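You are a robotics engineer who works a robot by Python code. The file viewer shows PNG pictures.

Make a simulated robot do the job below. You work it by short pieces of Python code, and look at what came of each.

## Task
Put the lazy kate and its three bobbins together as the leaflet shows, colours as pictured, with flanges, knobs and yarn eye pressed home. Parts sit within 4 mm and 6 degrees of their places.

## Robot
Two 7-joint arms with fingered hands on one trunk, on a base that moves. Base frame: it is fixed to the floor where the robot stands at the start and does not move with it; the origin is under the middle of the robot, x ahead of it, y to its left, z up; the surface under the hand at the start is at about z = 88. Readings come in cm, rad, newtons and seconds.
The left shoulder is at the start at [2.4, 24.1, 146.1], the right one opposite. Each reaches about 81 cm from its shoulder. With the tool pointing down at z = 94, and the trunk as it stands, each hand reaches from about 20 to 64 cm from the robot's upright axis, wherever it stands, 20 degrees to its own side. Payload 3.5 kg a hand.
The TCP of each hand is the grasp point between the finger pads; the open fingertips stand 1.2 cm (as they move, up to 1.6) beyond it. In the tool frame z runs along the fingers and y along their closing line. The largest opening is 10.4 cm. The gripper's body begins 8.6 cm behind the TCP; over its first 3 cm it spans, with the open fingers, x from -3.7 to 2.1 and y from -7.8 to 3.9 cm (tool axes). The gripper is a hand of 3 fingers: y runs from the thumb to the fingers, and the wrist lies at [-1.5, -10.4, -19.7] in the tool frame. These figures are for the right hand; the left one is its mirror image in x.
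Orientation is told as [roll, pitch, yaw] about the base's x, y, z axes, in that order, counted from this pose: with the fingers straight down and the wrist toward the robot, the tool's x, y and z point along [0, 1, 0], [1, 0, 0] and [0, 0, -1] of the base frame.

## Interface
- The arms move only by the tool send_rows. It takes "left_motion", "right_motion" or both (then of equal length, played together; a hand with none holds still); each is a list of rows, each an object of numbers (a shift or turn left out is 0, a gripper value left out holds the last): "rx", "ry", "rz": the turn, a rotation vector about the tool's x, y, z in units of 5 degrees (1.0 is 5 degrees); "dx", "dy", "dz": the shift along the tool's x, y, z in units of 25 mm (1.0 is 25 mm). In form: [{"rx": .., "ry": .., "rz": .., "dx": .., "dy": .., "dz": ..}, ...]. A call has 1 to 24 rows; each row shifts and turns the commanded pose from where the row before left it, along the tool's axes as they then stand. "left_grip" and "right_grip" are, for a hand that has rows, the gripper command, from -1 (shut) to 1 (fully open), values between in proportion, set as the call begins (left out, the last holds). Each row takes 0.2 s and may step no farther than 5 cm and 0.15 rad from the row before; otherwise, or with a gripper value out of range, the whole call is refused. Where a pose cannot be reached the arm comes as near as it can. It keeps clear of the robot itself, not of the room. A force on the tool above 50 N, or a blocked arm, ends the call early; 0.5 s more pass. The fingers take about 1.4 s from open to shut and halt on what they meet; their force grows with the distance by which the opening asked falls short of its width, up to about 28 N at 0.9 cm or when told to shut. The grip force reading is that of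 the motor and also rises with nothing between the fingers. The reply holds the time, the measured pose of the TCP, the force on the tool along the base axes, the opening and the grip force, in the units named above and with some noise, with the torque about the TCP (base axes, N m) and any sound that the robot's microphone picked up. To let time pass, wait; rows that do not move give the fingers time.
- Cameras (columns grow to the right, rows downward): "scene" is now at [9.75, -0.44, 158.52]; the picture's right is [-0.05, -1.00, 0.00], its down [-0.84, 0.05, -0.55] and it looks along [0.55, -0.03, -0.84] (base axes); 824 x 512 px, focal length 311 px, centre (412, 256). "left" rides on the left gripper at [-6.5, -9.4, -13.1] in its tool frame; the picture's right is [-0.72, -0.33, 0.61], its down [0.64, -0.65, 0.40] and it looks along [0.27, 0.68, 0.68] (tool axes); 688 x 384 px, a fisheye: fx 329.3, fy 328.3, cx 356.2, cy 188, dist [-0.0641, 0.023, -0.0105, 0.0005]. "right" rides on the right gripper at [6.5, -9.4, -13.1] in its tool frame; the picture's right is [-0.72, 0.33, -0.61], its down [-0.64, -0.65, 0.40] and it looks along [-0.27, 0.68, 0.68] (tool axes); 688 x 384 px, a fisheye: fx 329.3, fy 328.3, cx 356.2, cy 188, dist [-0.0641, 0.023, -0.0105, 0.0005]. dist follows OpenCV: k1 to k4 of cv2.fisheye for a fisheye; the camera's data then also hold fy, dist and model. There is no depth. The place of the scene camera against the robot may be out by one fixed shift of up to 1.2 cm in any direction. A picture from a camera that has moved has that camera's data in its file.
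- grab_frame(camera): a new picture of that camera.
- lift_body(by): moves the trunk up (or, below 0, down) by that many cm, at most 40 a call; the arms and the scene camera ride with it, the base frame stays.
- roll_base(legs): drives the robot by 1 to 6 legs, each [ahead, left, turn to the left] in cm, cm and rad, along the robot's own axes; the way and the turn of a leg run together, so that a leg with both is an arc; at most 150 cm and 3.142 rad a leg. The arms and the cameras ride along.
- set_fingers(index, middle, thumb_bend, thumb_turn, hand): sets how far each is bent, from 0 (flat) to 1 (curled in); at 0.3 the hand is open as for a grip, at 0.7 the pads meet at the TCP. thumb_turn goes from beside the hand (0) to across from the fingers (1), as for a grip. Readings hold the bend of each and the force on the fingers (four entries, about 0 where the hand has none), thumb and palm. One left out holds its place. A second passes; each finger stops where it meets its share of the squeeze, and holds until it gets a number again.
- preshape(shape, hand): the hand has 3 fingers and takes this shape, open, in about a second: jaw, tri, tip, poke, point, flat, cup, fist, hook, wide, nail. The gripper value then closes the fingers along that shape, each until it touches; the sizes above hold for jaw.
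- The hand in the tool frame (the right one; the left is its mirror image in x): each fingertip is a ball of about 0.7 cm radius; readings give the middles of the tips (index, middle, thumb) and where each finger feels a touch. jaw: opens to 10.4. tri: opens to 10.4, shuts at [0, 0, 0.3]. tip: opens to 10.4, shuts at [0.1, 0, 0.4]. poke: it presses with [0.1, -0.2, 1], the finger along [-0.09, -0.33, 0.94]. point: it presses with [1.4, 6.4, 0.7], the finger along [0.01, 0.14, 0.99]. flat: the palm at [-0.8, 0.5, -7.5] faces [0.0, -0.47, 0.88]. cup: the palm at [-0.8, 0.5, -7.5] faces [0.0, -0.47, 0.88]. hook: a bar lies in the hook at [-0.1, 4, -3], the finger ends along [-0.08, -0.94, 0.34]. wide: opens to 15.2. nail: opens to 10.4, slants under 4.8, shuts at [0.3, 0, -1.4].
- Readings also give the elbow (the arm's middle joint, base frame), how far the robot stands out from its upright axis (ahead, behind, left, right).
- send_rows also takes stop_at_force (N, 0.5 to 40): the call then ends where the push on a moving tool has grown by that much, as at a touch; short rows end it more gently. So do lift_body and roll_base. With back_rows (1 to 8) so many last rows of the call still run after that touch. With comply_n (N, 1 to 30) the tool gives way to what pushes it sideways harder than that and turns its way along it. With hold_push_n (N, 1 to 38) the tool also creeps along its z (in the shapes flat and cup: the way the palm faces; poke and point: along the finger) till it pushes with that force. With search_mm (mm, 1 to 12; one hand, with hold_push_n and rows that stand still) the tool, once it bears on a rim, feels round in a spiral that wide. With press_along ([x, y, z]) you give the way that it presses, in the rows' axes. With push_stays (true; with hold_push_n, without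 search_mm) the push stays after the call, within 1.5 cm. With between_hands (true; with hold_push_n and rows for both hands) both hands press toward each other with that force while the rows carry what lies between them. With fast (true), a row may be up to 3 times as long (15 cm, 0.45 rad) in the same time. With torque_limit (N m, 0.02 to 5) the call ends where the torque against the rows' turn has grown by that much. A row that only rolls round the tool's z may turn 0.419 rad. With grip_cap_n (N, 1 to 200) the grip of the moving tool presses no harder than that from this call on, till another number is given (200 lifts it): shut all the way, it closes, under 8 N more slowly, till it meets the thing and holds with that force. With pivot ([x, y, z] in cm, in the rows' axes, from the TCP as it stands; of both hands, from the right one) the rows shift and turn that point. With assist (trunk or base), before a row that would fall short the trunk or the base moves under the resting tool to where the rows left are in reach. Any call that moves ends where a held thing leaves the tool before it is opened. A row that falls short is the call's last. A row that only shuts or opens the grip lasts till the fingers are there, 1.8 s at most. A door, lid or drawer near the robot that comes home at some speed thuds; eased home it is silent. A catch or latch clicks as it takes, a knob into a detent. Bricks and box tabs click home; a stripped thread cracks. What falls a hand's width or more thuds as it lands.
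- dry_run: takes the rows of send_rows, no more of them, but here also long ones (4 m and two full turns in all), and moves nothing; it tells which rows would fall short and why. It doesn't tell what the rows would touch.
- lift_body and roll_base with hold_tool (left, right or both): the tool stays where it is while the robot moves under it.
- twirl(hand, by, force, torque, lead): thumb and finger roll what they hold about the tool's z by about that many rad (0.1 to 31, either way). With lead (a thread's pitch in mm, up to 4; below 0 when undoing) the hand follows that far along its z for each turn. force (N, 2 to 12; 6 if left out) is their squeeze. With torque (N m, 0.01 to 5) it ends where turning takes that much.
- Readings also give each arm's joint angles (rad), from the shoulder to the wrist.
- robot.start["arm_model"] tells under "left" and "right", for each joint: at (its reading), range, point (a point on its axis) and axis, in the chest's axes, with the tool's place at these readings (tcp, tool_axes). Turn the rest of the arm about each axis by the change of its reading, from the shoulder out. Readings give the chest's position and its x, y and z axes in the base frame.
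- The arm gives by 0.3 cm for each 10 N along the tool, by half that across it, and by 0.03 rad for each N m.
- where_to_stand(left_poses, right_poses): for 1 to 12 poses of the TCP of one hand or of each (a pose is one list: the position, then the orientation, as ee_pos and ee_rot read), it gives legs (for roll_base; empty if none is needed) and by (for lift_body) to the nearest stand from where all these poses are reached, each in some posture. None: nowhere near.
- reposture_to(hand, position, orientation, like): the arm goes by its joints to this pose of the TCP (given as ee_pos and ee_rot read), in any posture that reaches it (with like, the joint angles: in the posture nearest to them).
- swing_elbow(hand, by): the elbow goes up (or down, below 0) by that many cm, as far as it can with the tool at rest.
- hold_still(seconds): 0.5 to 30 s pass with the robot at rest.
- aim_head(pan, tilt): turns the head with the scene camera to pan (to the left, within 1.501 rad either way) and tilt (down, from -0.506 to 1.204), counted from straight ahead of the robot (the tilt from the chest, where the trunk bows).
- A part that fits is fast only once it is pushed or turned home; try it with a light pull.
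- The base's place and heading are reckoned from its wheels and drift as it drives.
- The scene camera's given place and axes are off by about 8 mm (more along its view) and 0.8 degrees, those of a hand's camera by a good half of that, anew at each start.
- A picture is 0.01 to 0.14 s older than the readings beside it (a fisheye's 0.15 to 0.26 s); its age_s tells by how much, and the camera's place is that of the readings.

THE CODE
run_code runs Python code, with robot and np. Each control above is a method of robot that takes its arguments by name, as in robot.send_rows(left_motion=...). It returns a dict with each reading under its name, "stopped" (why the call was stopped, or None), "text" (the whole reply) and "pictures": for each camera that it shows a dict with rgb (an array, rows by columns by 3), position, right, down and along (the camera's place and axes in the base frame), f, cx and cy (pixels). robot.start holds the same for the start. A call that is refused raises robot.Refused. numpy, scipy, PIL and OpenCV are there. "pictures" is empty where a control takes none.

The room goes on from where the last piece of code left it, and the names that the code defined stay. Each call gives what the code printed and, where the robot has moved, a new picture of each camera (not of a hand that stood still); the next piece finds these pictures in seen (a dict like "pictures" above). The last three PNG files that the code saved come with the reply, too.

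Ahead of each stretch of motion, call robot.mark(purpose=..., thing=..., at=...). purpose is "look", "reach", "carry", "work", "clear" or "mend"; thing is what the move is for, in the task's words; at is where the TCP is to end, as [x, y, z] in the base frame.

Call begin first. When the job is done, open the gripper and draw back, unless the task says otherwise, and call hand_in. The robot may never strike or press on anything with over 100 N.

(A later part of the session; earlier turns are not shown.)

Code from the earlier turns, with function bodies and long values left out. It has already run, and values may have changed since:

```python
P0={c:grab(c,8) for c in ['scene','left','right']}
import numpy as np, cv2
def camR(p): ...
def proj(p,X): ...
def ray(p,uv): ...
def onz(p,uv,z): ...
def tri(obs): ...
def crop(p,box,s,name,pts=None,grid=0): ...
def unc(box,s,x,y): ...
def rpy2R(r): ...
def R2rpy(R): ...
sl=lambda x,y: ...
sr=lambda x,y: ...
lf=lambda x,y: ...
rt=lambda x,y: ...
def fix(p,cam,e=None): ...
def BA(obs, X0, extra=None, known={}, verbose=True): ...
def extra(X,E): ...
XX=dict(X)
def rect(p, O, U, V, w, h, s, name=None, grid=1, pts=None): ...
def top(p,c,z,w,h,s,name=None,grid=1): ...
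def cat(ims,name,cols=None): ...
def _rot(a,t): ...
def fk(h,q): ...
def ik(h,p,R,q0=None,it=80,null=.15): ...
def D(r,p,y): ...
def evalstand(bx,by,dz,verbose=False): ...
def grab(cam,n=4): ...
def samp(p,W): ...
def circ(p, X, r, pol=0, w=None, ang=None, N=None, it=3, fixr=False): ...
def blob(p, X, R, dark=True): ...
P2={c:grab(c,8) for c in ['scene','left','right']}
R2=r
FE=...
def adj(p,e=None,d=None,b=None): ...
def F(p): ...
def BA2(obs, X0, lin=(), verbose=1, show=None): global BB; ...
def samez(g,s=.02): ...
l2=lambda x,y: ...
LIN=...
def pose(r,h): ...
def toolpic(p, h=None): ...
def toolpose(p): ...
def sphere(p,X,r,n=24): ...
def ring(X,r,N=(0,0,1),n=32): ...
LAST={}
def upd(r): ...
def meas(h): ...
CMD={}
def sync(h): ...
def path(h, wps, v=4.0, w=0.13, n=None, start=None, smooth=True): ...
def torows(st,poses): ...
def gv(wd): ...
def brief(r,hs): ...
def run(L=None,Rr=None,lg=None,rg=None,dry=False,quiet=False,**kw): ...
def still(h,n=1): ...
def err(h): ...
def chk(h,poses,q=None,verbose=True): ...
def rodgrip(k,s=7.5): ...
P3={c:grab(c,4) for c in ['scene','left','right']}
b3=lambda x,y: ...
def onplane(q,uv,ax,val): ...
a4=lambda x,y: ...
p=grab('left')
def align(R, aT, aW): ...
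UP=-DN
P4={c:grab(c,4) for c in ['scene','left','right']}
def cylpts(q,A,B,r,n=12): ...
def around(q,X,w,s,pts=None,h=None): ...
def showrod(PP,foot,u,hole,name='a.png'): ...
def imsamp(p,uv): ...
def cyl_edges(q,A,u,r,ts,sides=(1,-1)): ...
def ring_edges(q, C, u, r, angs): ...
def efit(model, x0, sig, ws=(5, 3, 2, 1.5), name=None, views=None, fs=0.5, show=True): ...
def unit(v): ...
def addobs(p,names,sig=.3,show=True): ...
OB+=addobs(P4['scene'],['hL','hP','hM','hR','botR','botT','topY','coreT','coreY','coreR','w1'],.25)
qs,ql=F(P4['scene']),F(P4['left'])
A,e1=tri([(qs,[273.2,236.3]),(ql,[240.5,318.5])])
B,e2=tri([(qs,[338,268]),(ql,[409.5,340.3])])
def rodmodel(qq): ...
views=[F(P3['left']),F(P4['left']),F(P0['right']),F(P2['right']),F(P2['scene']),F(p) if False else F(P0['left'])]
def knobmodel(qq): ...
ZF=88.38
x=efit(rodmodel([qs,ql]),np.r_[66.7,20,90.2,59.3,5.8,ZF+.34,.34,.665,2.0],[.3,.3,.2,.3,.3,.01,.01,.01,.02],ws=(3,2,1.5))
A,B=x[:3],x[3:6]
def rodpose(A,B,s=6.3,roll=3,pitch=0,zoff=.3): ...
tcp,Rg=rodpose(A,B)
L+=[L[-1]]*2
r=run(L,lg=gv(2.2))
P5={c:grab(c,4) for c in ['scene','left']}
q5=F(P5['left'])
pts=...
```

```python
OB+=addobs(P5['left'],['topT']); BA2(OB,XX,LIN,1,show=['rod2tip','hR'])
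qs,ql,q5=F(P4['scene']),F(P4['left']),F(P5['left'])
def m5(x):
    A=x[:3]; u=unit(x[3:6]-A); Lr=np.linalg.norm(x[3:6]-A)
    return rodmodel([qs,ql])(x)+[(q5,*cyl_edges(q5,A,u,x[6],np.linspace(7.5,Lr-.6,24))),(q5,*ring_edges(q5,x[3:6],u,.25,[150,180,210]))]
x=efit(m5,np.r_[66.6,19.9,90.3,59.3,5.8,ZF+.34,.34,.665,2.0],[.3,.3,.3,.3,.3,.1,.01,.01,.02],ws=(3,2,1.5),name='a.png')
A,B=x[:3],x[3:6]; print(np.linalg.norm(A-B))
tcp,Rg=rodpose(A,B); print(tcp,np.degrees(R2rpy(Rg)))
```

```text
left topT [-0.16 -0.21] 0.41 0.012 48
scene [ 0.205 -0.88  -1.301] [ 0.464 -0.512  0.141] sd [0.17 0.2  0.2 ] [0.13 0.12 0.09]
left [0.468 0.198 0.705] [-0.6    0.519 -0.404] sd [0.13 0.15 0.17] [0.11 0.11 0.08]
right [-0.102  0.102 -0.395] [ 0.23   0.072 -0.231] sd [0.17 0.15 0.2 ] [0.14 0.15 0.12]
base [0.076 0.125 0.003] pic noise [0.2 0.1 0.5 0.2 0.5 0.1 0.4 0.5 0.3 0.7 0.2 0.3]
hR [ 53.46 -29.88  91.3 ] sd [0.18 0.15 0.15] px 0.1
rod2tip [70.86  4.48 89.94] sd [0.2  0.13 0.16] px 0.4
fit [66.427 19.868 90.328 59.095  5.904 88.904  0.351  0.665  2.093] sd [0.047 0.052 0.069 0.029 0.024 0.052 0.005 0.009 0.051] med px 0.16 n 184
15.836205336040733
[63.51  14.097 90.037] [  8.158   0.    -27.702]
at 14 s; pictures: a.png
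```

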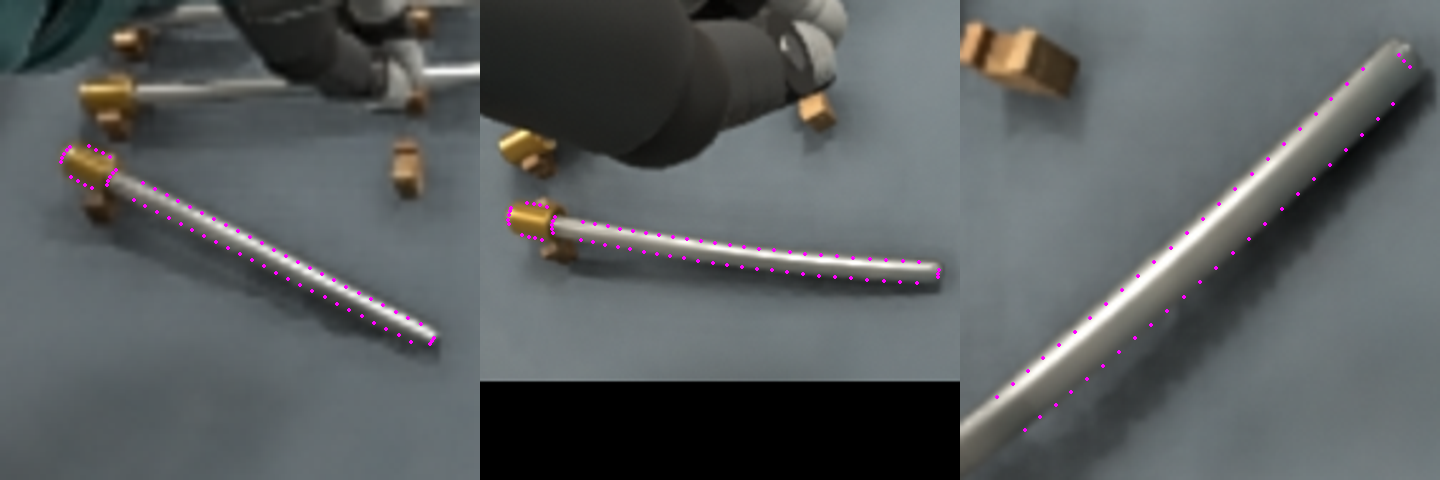

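```python
tcp,Rg=rodpose(A,B,roll=2.5,zoff=.27)
L=path('left',[(tcp,Rg)],v=1.5); r=run(L+[L[-1]]); print(err('left'))
r=run(still('left',3),lg=-1); print(r['left_fingertips'],r.get('left_touch'),r['left_bend'],err('left'))
p=grab('left'); qt=toolpic(p); q=F(p)
crop(p,(230,80,560,384),4,'a.png',np.vstack([sphere(qt,t,.7) for t in np.array(r['left_fingertips'])]+[cylpts(q,A,B,.35,30)]))
```

```text
t 14.7 stopped None
 left pos [63.43, 14.2, 90.05] rpy [  8.    0.  -27.4] F [0.0, 0.6, -0.4] T [0.0, -0.03, 0.02] w 2.21 gf 0.0 ff [0.2, 0.0, 0.1, 0.1, 0.0, 0.0]
 left joints allow a turn about the tool's z of: [2.094, -3.142]
(array([ 0.004, -0.003,  0.115]), array([ 0.3 , -0.19,  0.18]))
t 16.8 stopped None
 left pos [63.41, 14.23, 90.04] rpy [  8.    0.  -27.4] F [-0.2, 0.1, 0.0] T [0.0, 0.0, -0.03] w 0.01 gf 28.1 ff [3.8, 0.1, 0.0, 0.0, 0.1, 0.1]
 left_mean force: [0.2, 0.06, 0.02]
 left_touch: [[-0.55, 0.55, -1.26], None, None]
 right_mean force: [0.12, 0.03, 0.14]
 left joints allow a turn about the tool's z of: [2.094, -3.142]
[[-0.6, 0.06, 0.31], [1.13, 0.17, 0.21], [0.28, -0.08, -0.14]] [[-0.55, 0.55, -1.26], None, None] [0.72, 0.72, 0.7, 1.0] (array([-0.015,  0.026,  0.1  ]), array([ 0.36, -0.2 ,  0.21]))
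at 17 s; pictures: scene, left, a.png
```

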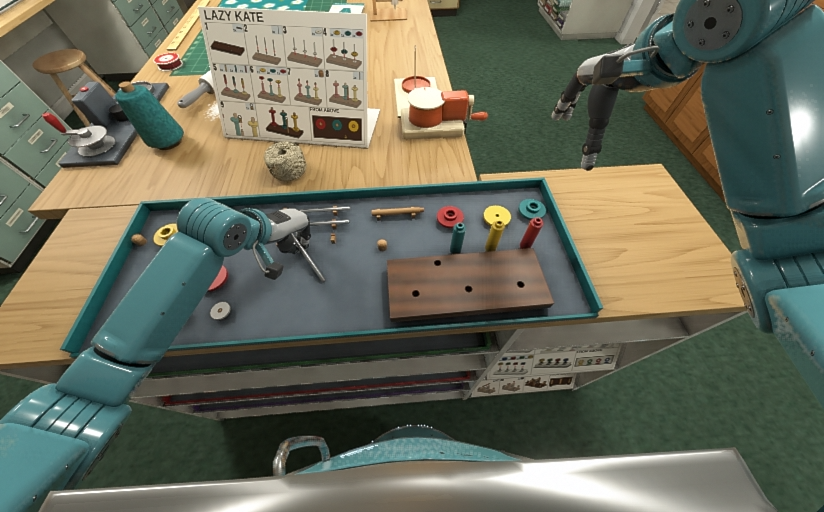

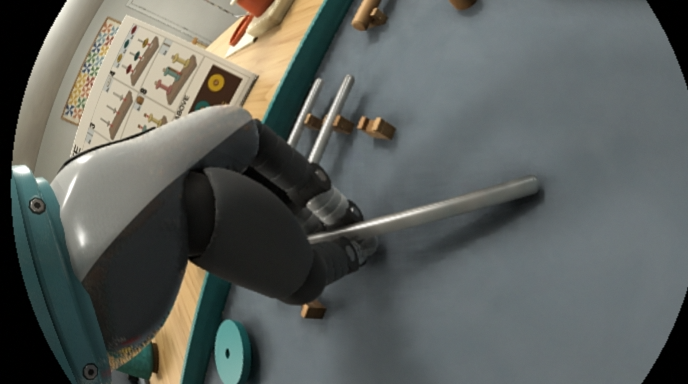

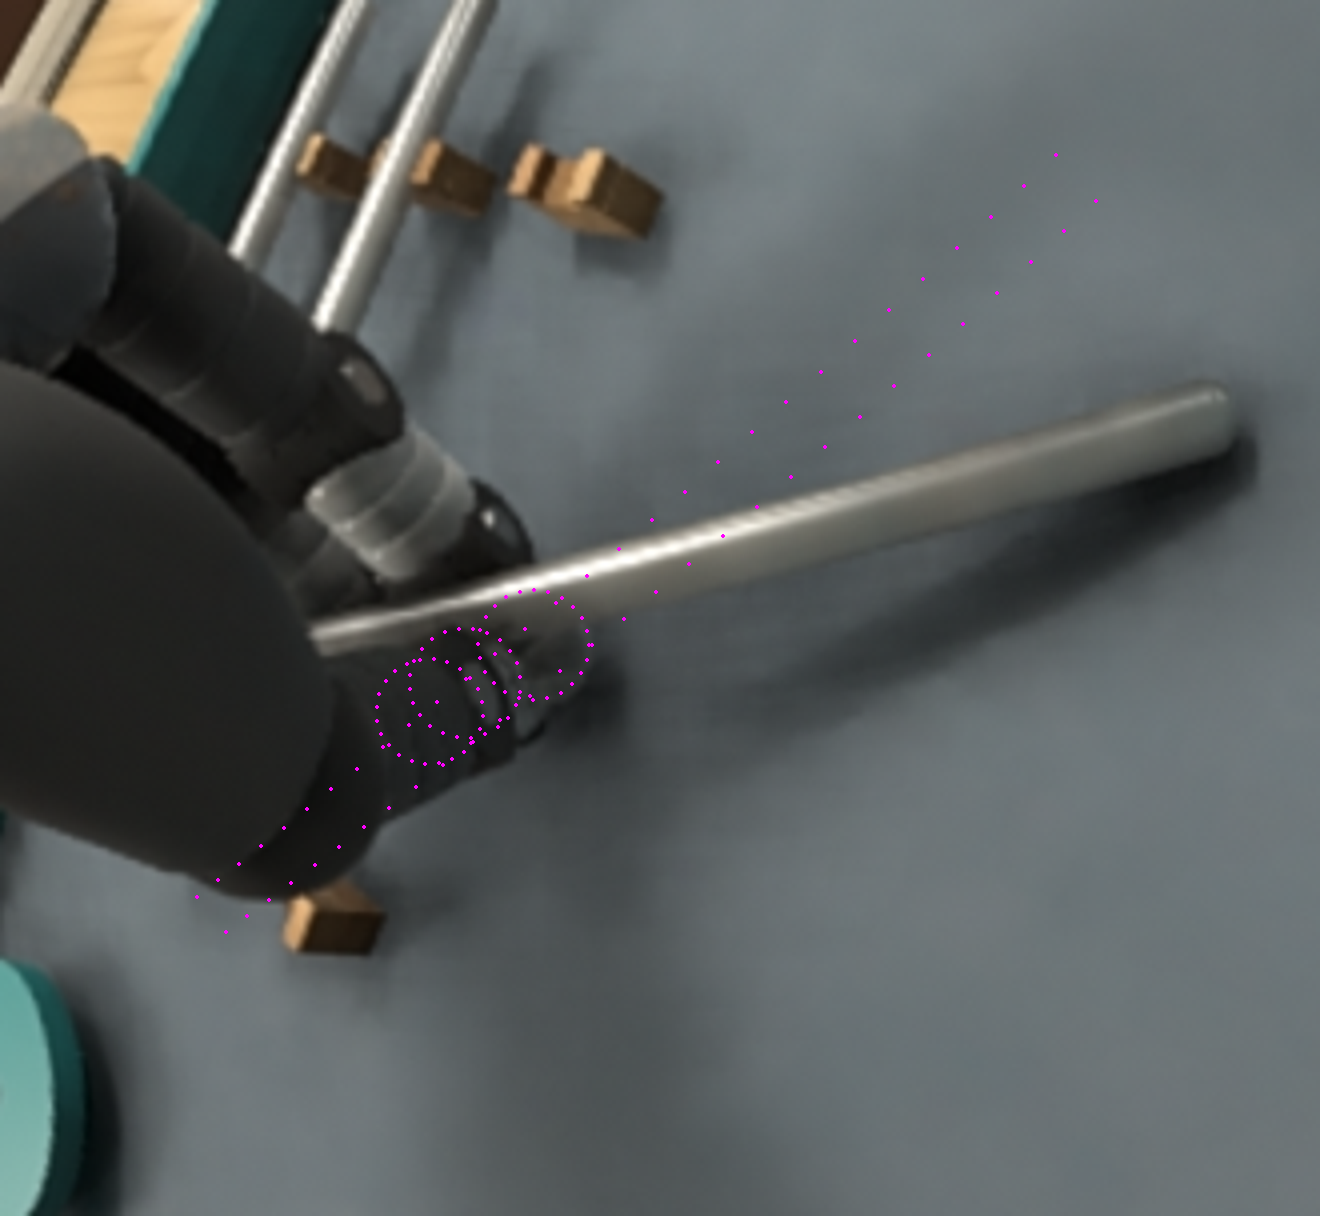

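```python
P6={c:grab(c,6) for c in ['scene','left','right']}
crop(P6['scene'],(240,190,350,295),10,'a.png',grid=5); crop(P6['left'],(240,140,560,340),4,'b.png',grid=10)
q6=F(P6['left']); qs=F(P6['scene'])
Bt=onz(q6,[538,183],ZF+.4); print(Bt,onz(qs,[323,280],ZF+.4))
print(r['text'])
```

```text
[56.299  8.037 88.78 ] [56.386  8.301 88.78 ]
t: 16.8
left_ee_pos: [63.41, 14.23, 90.04]
left_ee_rot: [0.139, 0.0, -0.479]
left_wrist_force: [-0.2, 0.1, 0.0]
left_mean force: [0.2, 0.06, 0.02]
left_ft_torque: [0.0, 0.0, -0.03]
left_gripper_width: 0.01
left_gripper_force: 28.1
left_shape: jaw
left_bend: [0.72, 0.72, 0.7, 1.0]
left_finger forces: [3.8, 0.1, 0.0, 0.0, 0.1, 0.1]
left_fingertips: [[-0.6, 0.06, 0.31], [1.13, 0.17, 0.21], [0.28, -0.08, -0.14]]
left_touch: [[-0.55, 0.55, -1.26], -, -]
left_joint angles: [0.443, 0.517, -0.475, 1.744, 0.52, -1.176, -0.042]
left_elbow: [28.26, 29.0, 104.99]
right_ee_pos: [65.59, -33.87, 114.87]
right_ee_rot: [0.0, 0.0, 0.04]
right_wrist_force: [0.5, 1.0, 0.5]
right_mean force: [0.12, 0.03, 0.14]
right_ft_torque: [0.02, -0.01, -0.01]
right_gripper_width: 10.38
right_gripper_force: 0.1
right_shape: jaw
right_bend: [0.3, 0.3, 0.3, 0.97]
right_finger forces: [0.0, 0.1, 0.0, 0.2, 0.0, 0.0]
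right_fingertips: [[0.55, 5.82, 0.34], [-1.11, 5.88, 0.43], [-0.03, -5.9, 0.21]]
right_joint angles: [0.96, 0.637, -0.405, 1.953, 0.712, -1.862, 0.569]
right_elbow: [40.28, -49.5, 115.59]
left joints allow a turn about the tool's z of: [2.094, -3.142]
trunk travel left (down, up): [-38.7, 36.8]
robot x, y, heading: [13.18, -9.51, 0.035]
stands out: [59.2, 24.0, 45.3, 48.6]
chest position: [15.64, -9.31, 129.21]
chest axes: [[0.9969, 0.0392, -0.0688], [-0.0393, 0.9992, 0.0], [0.0687, 0.0027, 0.9976]]
head pan, tilt: [-0.054, 0.991]
at 17 s; pictures: a.png, b.png
```

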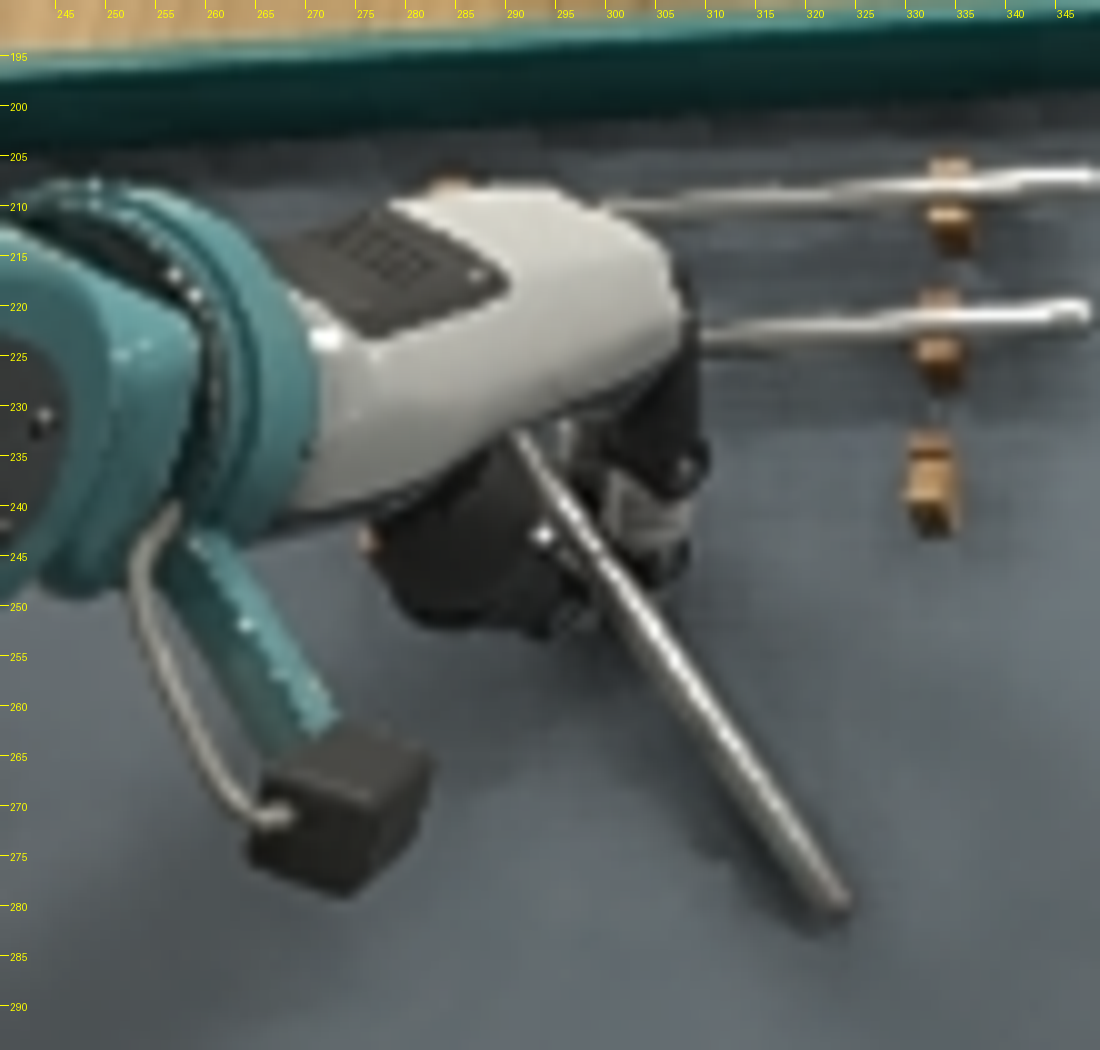

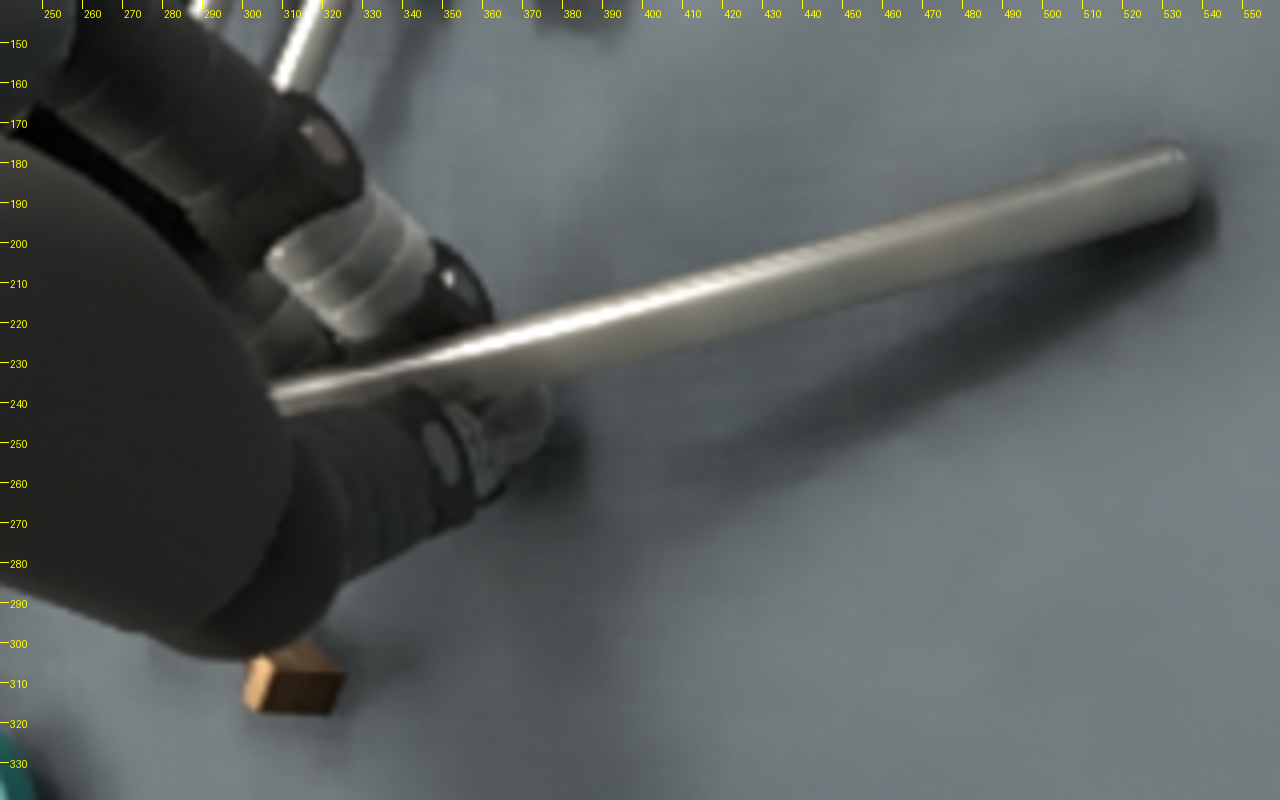

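```python
p0,Q0=CMD['left']; c=np.array([56.35,8.15,0])
wps=[]
for a,dz in [(12,0),(24,0),(36,-.15),(42,-.42)]:
    Rz=_rot(UP,np.radians(a)); wps.append((Rz@(p0-c)+c+[0,0,dz],Rz@Q0))
wps[-1]=(wps[-1][0],D(4,0,np.degrees(R2rpy(wps[-1][1]))[2]))
print(wps[-1][0])
robot.mark(purpose='mend',thing='first rod',at=list(wps[-1][0]))
r=run(path('left',wps,v=1.2,w=.1)); print(r['left_fingertips'],r.get('left_touch'))
```

```text
[57.69  17.367 89.589]
t 19.1 stopped None
 left pos [57.62, 17.23, 89.72] rpy [ 4.  -0.4 14.6] F [1.1, -0.4, 1.9] T [0.01, 0.01, -0.03] w 0.01 gf 28.0 ff [8.8, 0.1, 0.1, 0.0, 0.0, 0.1]
 left_touch: [[-0.53, 0.28, -1.53], None, None]
 left joints allow a turn about the tool's z of: [3.84, -1.396]
[[-0.52, -0.2, 0.19], [1.16, 0.19, 0.18], [0.38, 0.0, -0.1]] [[-0.53, 0.28, -1.53], None, None]
at 19 s; pictures: scene, left
```

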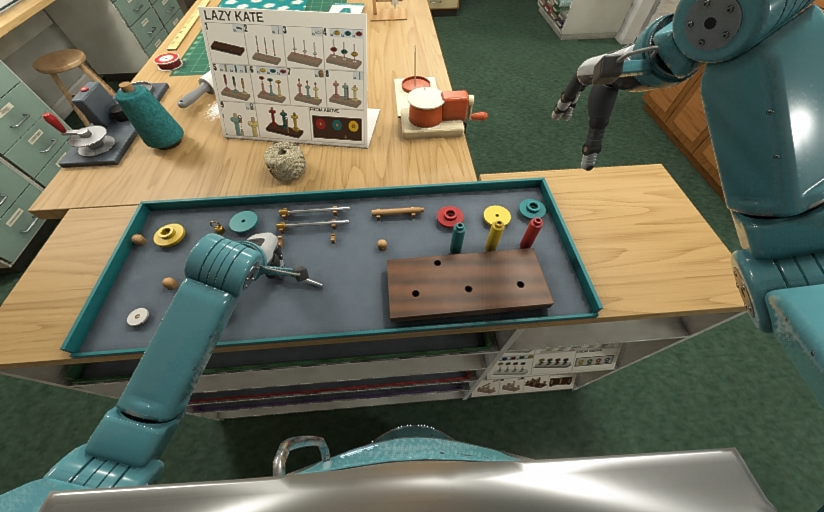

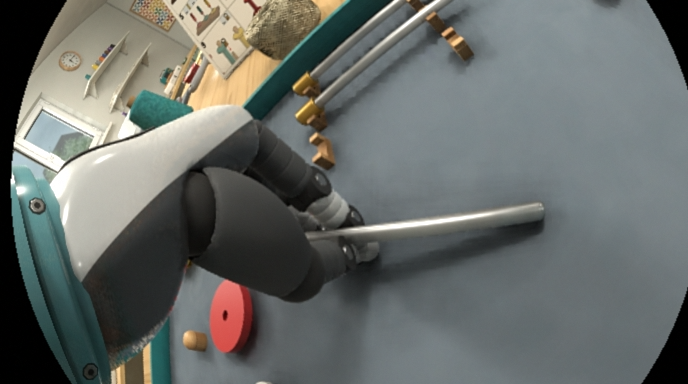

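```python
P7={c:grab(c,4) for c in ['scene','left']}
p0,Q0=CMD['left']
r=run(path('left',[(p0+[0,0,1.5],Q0)],v=.6)+[(p0+[0,0,1.5],Q0)]*2); print(r['left_fingertips'],r.get('left_touch'),r['left_bend'])
P8={c:grab(c,4) for c in ['scene','left']}
cat([crop(P['left'],(260,150,560,300),4,None,grid=10) for P in (P7,P8)],'a.png',1)
crop(P8['scene'],(210,220,340,305),9,'b.png',grid=5)
```

```text
t 20.5 stopped None
 left pos [57.64, 17.24, 91.08] rpy [ 4.1 -0.3 14.4] F [0.8, 0.2, -1.5] T [0.01, -0.01, -0.02] w 0.01 gf 27.7 ff [7.2, 0.0, 0.0, 0.0, 0.0, 0.1]
 left_mean force: [0.19, 0.64, -0.78]
 left_touch: [[-0.53, 0.41, -1.54], None, None]
 right_mean force: [0.07, 0.16, 0.35]
 left joints allow a turn about the tool's z of: [3.84, -1.396]
[[-0.7, -0.18, 0.17], [0.7, 0.38, 0.39], [0.21, -0.01, -0.16]] [[-0.53, 0.41, -1.54], None, None] [0.72, 0.71, 0.71, 1.0]
at 21 s; pictures: scene, left, a.png, b.png
```

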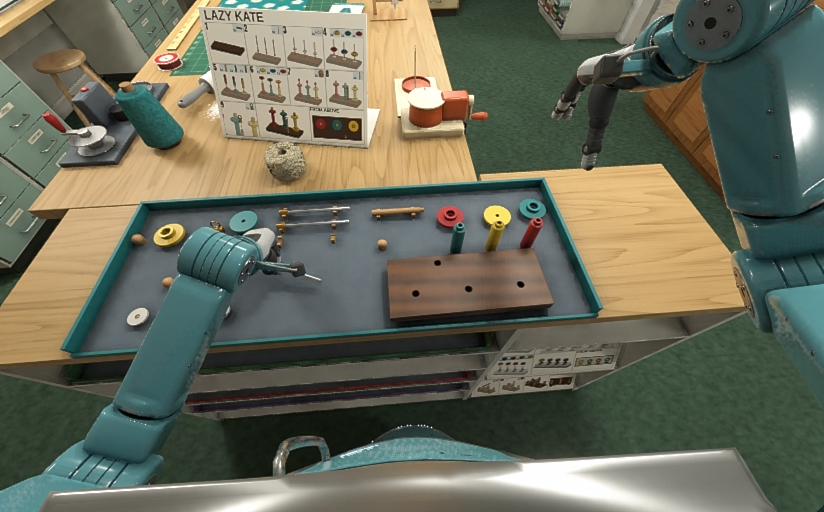

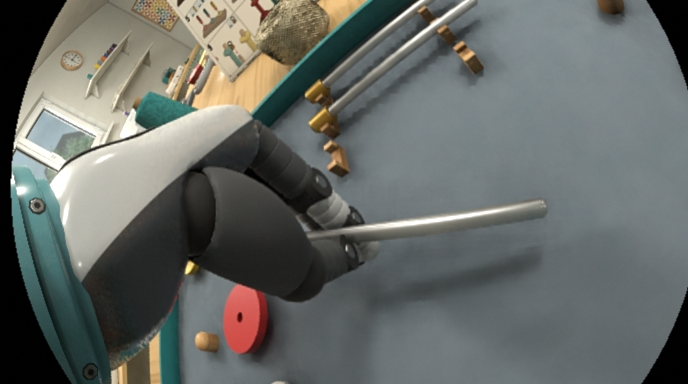

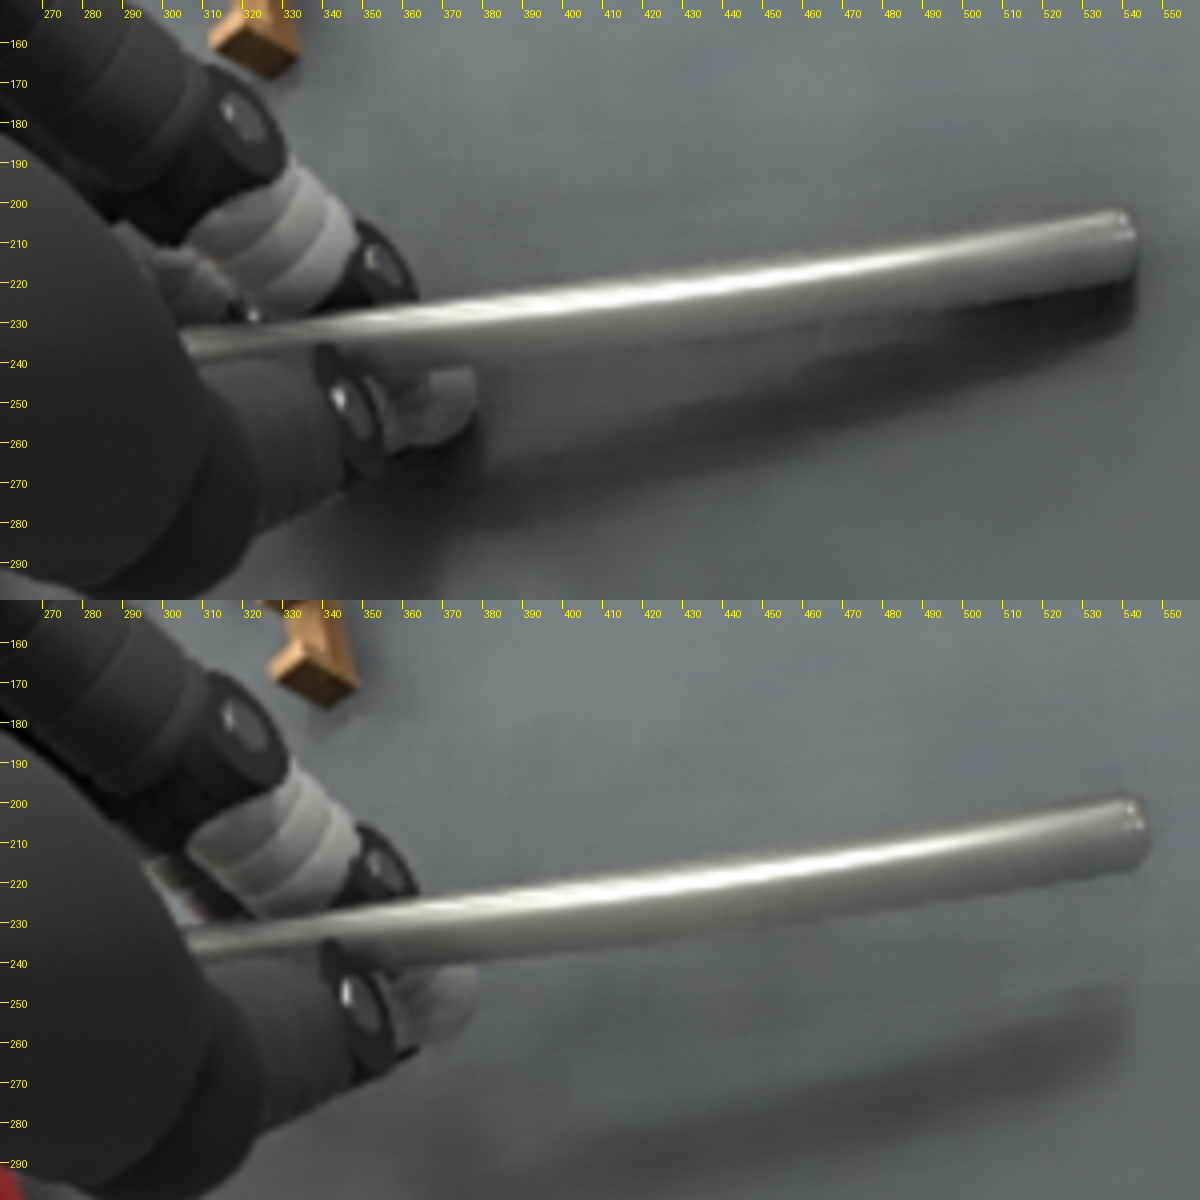

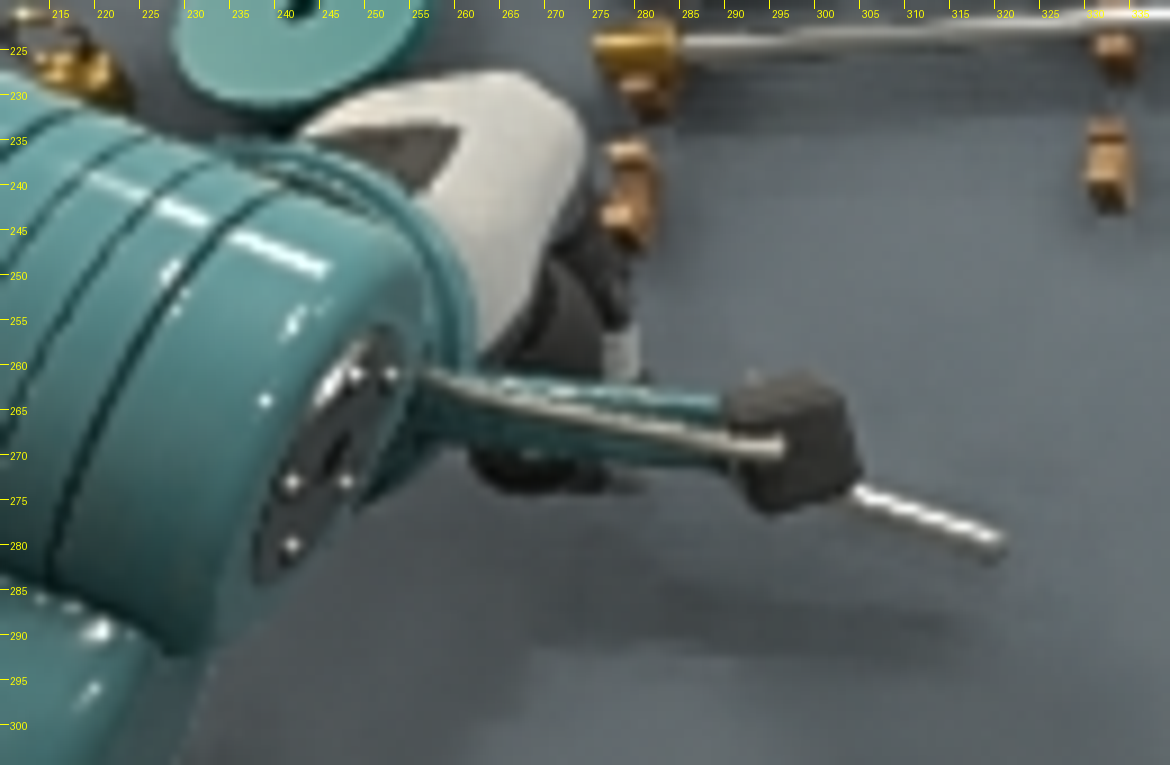

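```python
r=run(path('left',[(p0+[0,0,.05],Q0)],v=.8),quiet=True)
for w in (.5,1.1,2.2):
    r=run(still('left',2),lg=gv(w),quiet=True); print(r['left_gripper_width'],r['left_finger forces'],r['left_fingertips'],r.get('left_touch'),r['stopped'])
P9={c:grab(c,4) for c in ['scene','left']}
crop(P9['left'],(230,80,600,384),3.5,'a.png',grid=10)
crop(P9['scene'],(210,220,340,305),9,'b.png',grid=5)
```

```text
0.53 [0.4, 0.0, 0.0, 0.1, 0.0, 0.0] [[-0.63, 0.48, 0.2], [0.82, 0.64, 0.42], [0.2, 0.03, -0.25]] [[-0.49, 0.72, -1.27], None, None] None
1.08 [2.6, 0.2, 0.0, 0.0, 0.9, 0.1] [[-0.66, 1.19, 0.28], [1.1, 1.26, 0.41], [0.04, -1.39, 0.25]] [[-0.95, 1.35, 1.23], None, [-0.4, -1.67, 1.18]] None
2.24 [1.5, 0.1, 0.0, 0.0, 0.5, 0.0] [[-0.59, 2.03, 0.41], [1.1, 1.55, 0.42], [-0.07, -1.34, 0.18]] [[-0.99, 2.08, 1.19], None, [-0.3, -0.57, 0.48]] None
at 26 s; pictures: scene, left, a.png, b.png
```

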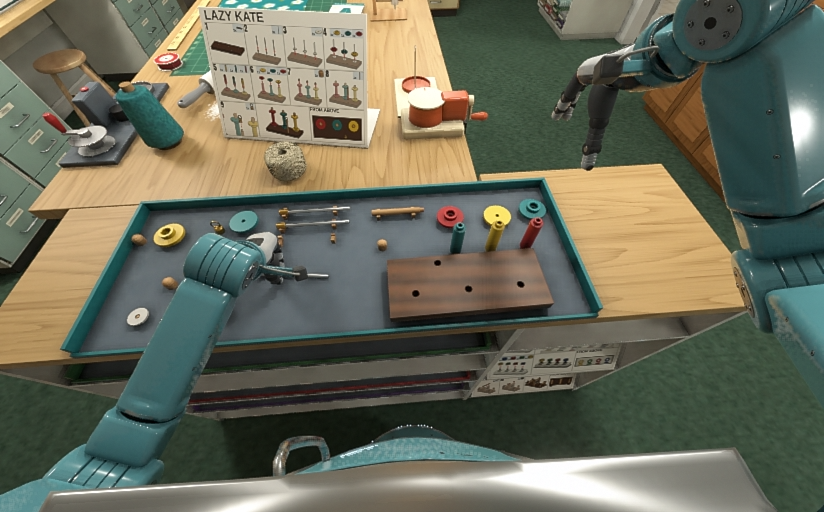

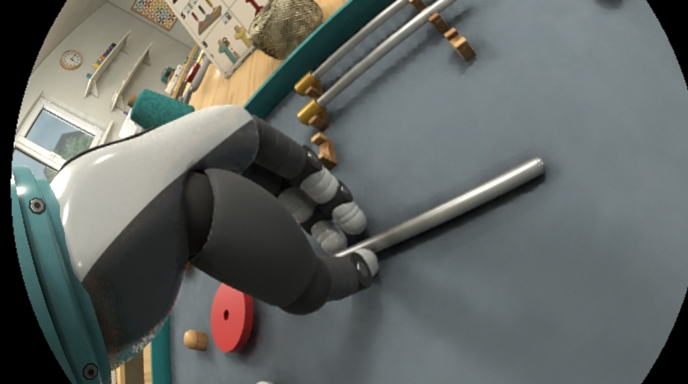

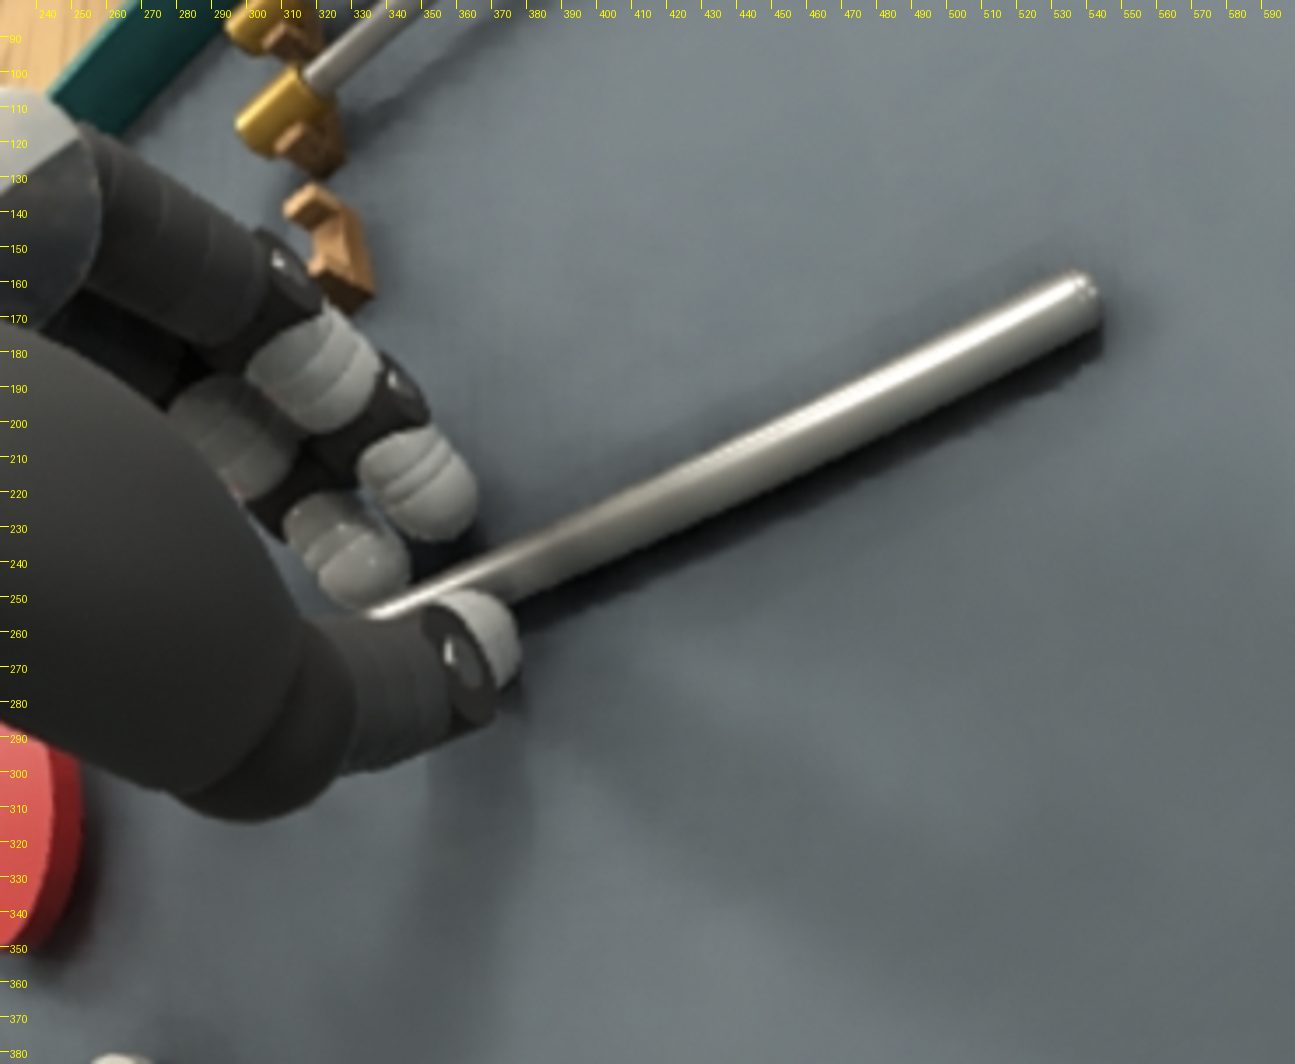

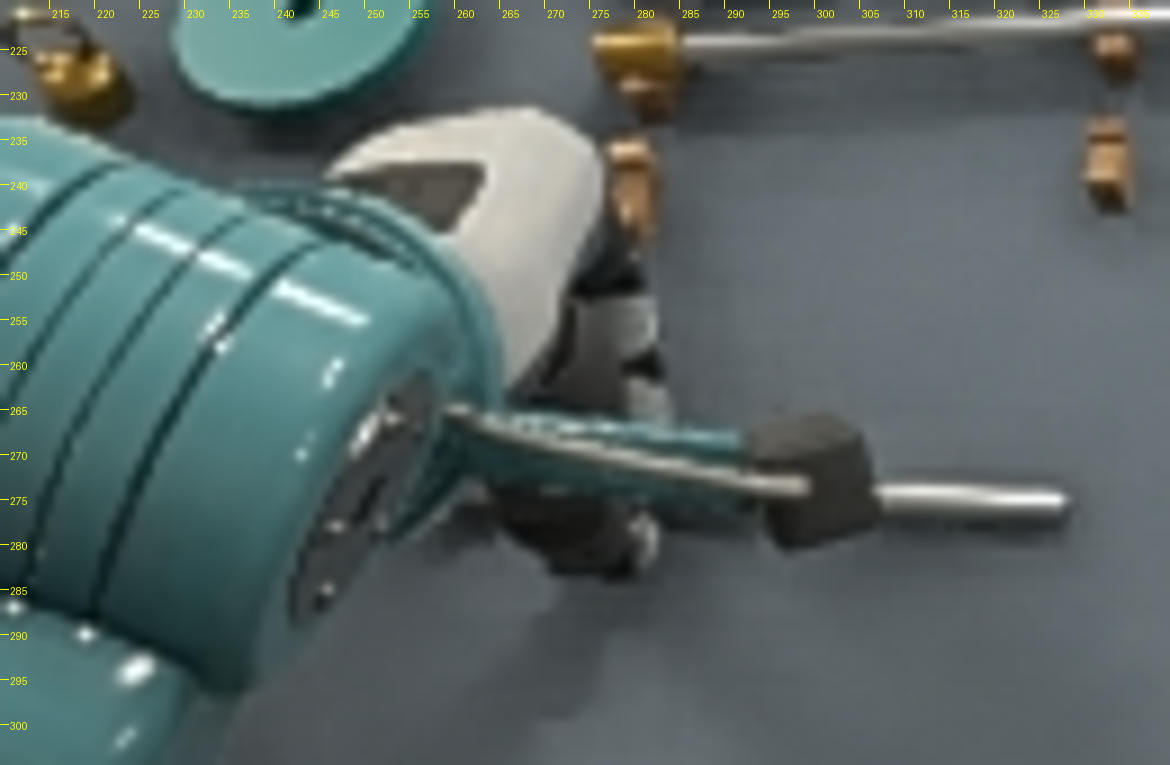

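```python
q9=F(P9['left']); qs=F(P9['scene'])
B=onz(q9,[541,164],ZF+.35); M=onz(q9,[385,243],ZF+.53); A=B+unit(M-B)*15.9; print(B,M,A,onz(qs,[328,275],ZF+.35))
def m9(x):
    A=x[:3]; u=unit(x[3:6]-A); Lr=np.linalg.norm(x[3:6]-A)
    return [(q9,*cyl_edges(q9,A,u,.35,np.linspace(7.5,Lr-.6,24))),(q9,*ring_edges(q9,x[3:6],u,.25,[150,180,210])),(qs,*cyl_edges(qs,A,u,.35,np.linspace(Lr-4,Lr-.6,8)))]
x=efit(m9,np.r_[A[:2],ZF+.68,B],[.3,.02,.02,.3,.3,.02],ws=(3,2,1.5),name='a.png'); B=x[3:6]; A=B+unit(x[:3]-B)*15.9
pt,Rt=meas('left'); print(pt,Rt.T@(A-pt),Rt.T@(B-pt),err('left'))
tcp,Rg=rodpose(A,B,roll=0,zoff=.68); print(tcp,np.degrees(R2rpy(Rg)))
```

```text
[57.329  7.443 88.73 ] [57.543 15.983 88.91 ] [57.727 23.335 89.065] [57.538  7.47  88.73 ]
fit [58.053 23.335 89.062 57.299  7.353 88.733] sd [0.034 0.02  0.02  0.016 0.018 0.021] med px 0.24 n 64
[57.665 17.377 89.925] [5.496 1.826 1.278] [-9.674 -2.868  0.474] (array([-0.025,  0.01 ,  0.286]), array([ 0.23, -0.42,  0.17]))
[57.843 16.771 89.607] [ 1.178  0.    -2.702]
at 26 s; pictures: a.png
```

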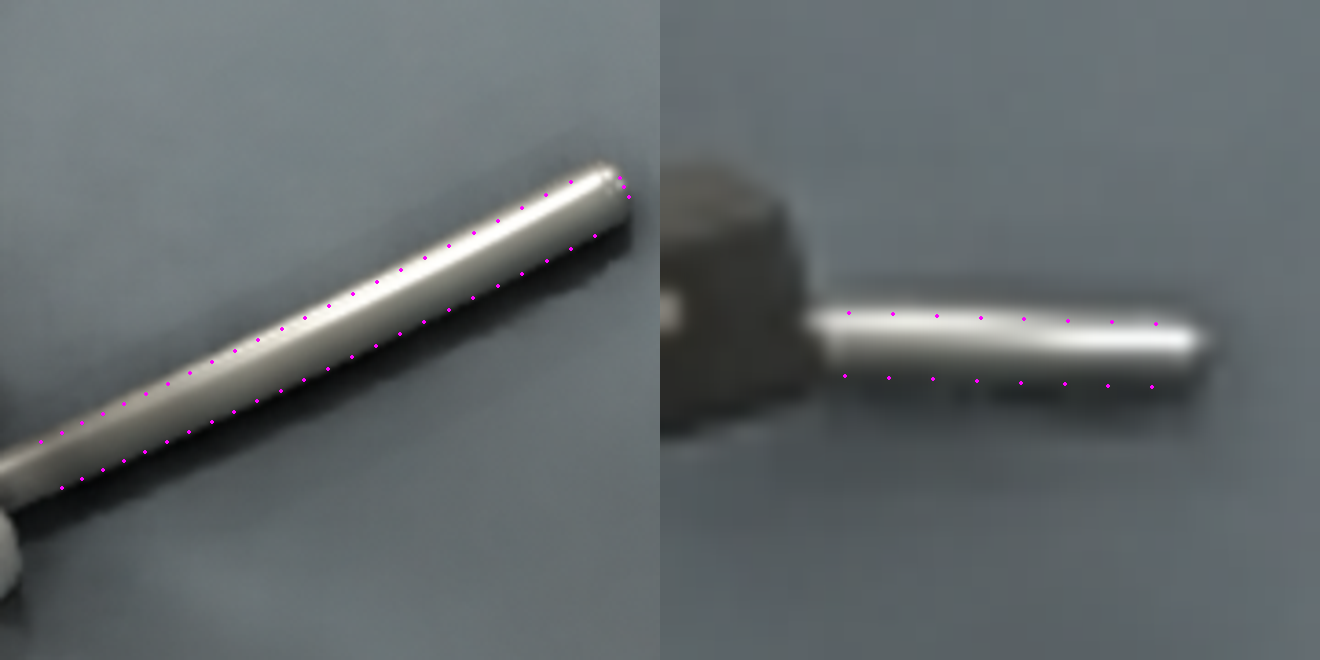

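```python
print(LAST['left_ee_pos'])
OB+=addobs(P9['left'],['topR'])+addobs(P8['left'],['topR'])+addobs(P6['left'],['topT'])
LIN2=LIN+[({('hR',2):1},91.55,.04)]
BA2(OB,XX,LIN2,1,show=['rod2tip','rod2br','hR','hL','topR','w1'])
ZF=88.64
q9=F(P9['left']); qs=F(P9['scene'])
B=onz(q9,[541,164],ZF+.35); M=onz(q9,[385,243],ZF+.53); A=B+unit(M-B)*15.9; print(B,M,A,onz(qs,[328,275],ZF+.35))
x=efit(m9,np.r_[A[:2],ZF+.68,B],[.3,.02,.02,.3,.3,.02],ws=(3,2,1.5)); B=x[3:6]; A=B+unit(x[:3]-B)*15.9
pt,Rt=meas('left'); a,b=Rt.T@(A-pt),Rt.T@(B-pt); print(a,b,a+(b-a)*(a[0]+.3)/(a[0]-b[0]))
tcp,Rg=rodpose(A,B,roll=0,zoff=.62); print(tcp,np.degrees(R2rpy(Rg)))
ims=[]
for h,p,T in [('left',P2['left'],R2['left_fingertips']),('left',P9['left'],LAST['left_fingertips']),('right',P2['right'],R2['right_fingertips'])]:
    qq=toolpic(p); T=np.array(T); pts=np.vstack([sphere(qq,t,.7) for t in T])
    for t in (T[0],T[2]):
        u,v=proj(qq,t).astype(int); v=min(v,384-40); ims.append(crop(qq,(u-40,v-40,u+40,v+40),4.5,None,pts))
cat(ims,'a.png',4)
```

```text
[57.73, 17.37, 89.93]
left topR [-0.    0.24] 0.43 0.012 48
left topR [0.02 0.  ] 0.42 0.011 48
left topT [0.22 0.2 ] 0.43 0.019 48
scene [ 0.195 -0.985 -1.423] [ 0.449 -0.508  0.139] sd [0.16 0.18 0.16] [0.13 0.12 0.09]
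left [0.392 0.113 0.559] [-0.6    0.532 -0.409] sd [0.1  0.12 0.1 ] [0.11 0.11 0.08]
right [-0.049  0.019 -0.547] [ 0.208  0.097 -0.24 ] sd [0.16 0.13 0.14] [0.14 0.14 0.12]
base [0.103 0.108 0.003] pic noise [0.3 0.1 0.5 0.2 0.4 0.1 0.5 0.5 0.4 0.8 0.2 0.6 0.4 0.4 0.4]
hL [ 51.87 -10.07  91.53] sd [0.13 0.1  0.04] px 0.2
hR [ 53.43 -29.84  91.54] sd [0.14 0.13 0.04] px 0.1
topR [56.94 30.44 90.23] sd [0.14 0.09 0.08] px 0.2
w1 [48.83 41.36 89.85] sd [0.15 0.1  0.08] px 0.2
rod2tip [70.82  4.42 90.14] sd [0.16 0.11 0.1 ] px 0.5
rod2br [69.76 19.23 90.14] sd [0.18 0.14 0.1 ] px 0.5
[57.28  7.36 88.99] [57.491 15.821 89.17 ] [57.676 23.251 89.328] [57.48   7.441 88.99 ]
fit [58.009 23.251 89.322 57.252  7.27  88.993] sd [0.032 0.02  0.02  0.016 0.018 0.021] med px 0.25 n 64
[5.446 1.765 1.013] [-9.724 -2.932  0.21 ] [-0.3   -0.014  0.709]
[57.798 16.69  89.807] [ 1.178  0.    -2.712]
at 26 s; pictures: a.png
```

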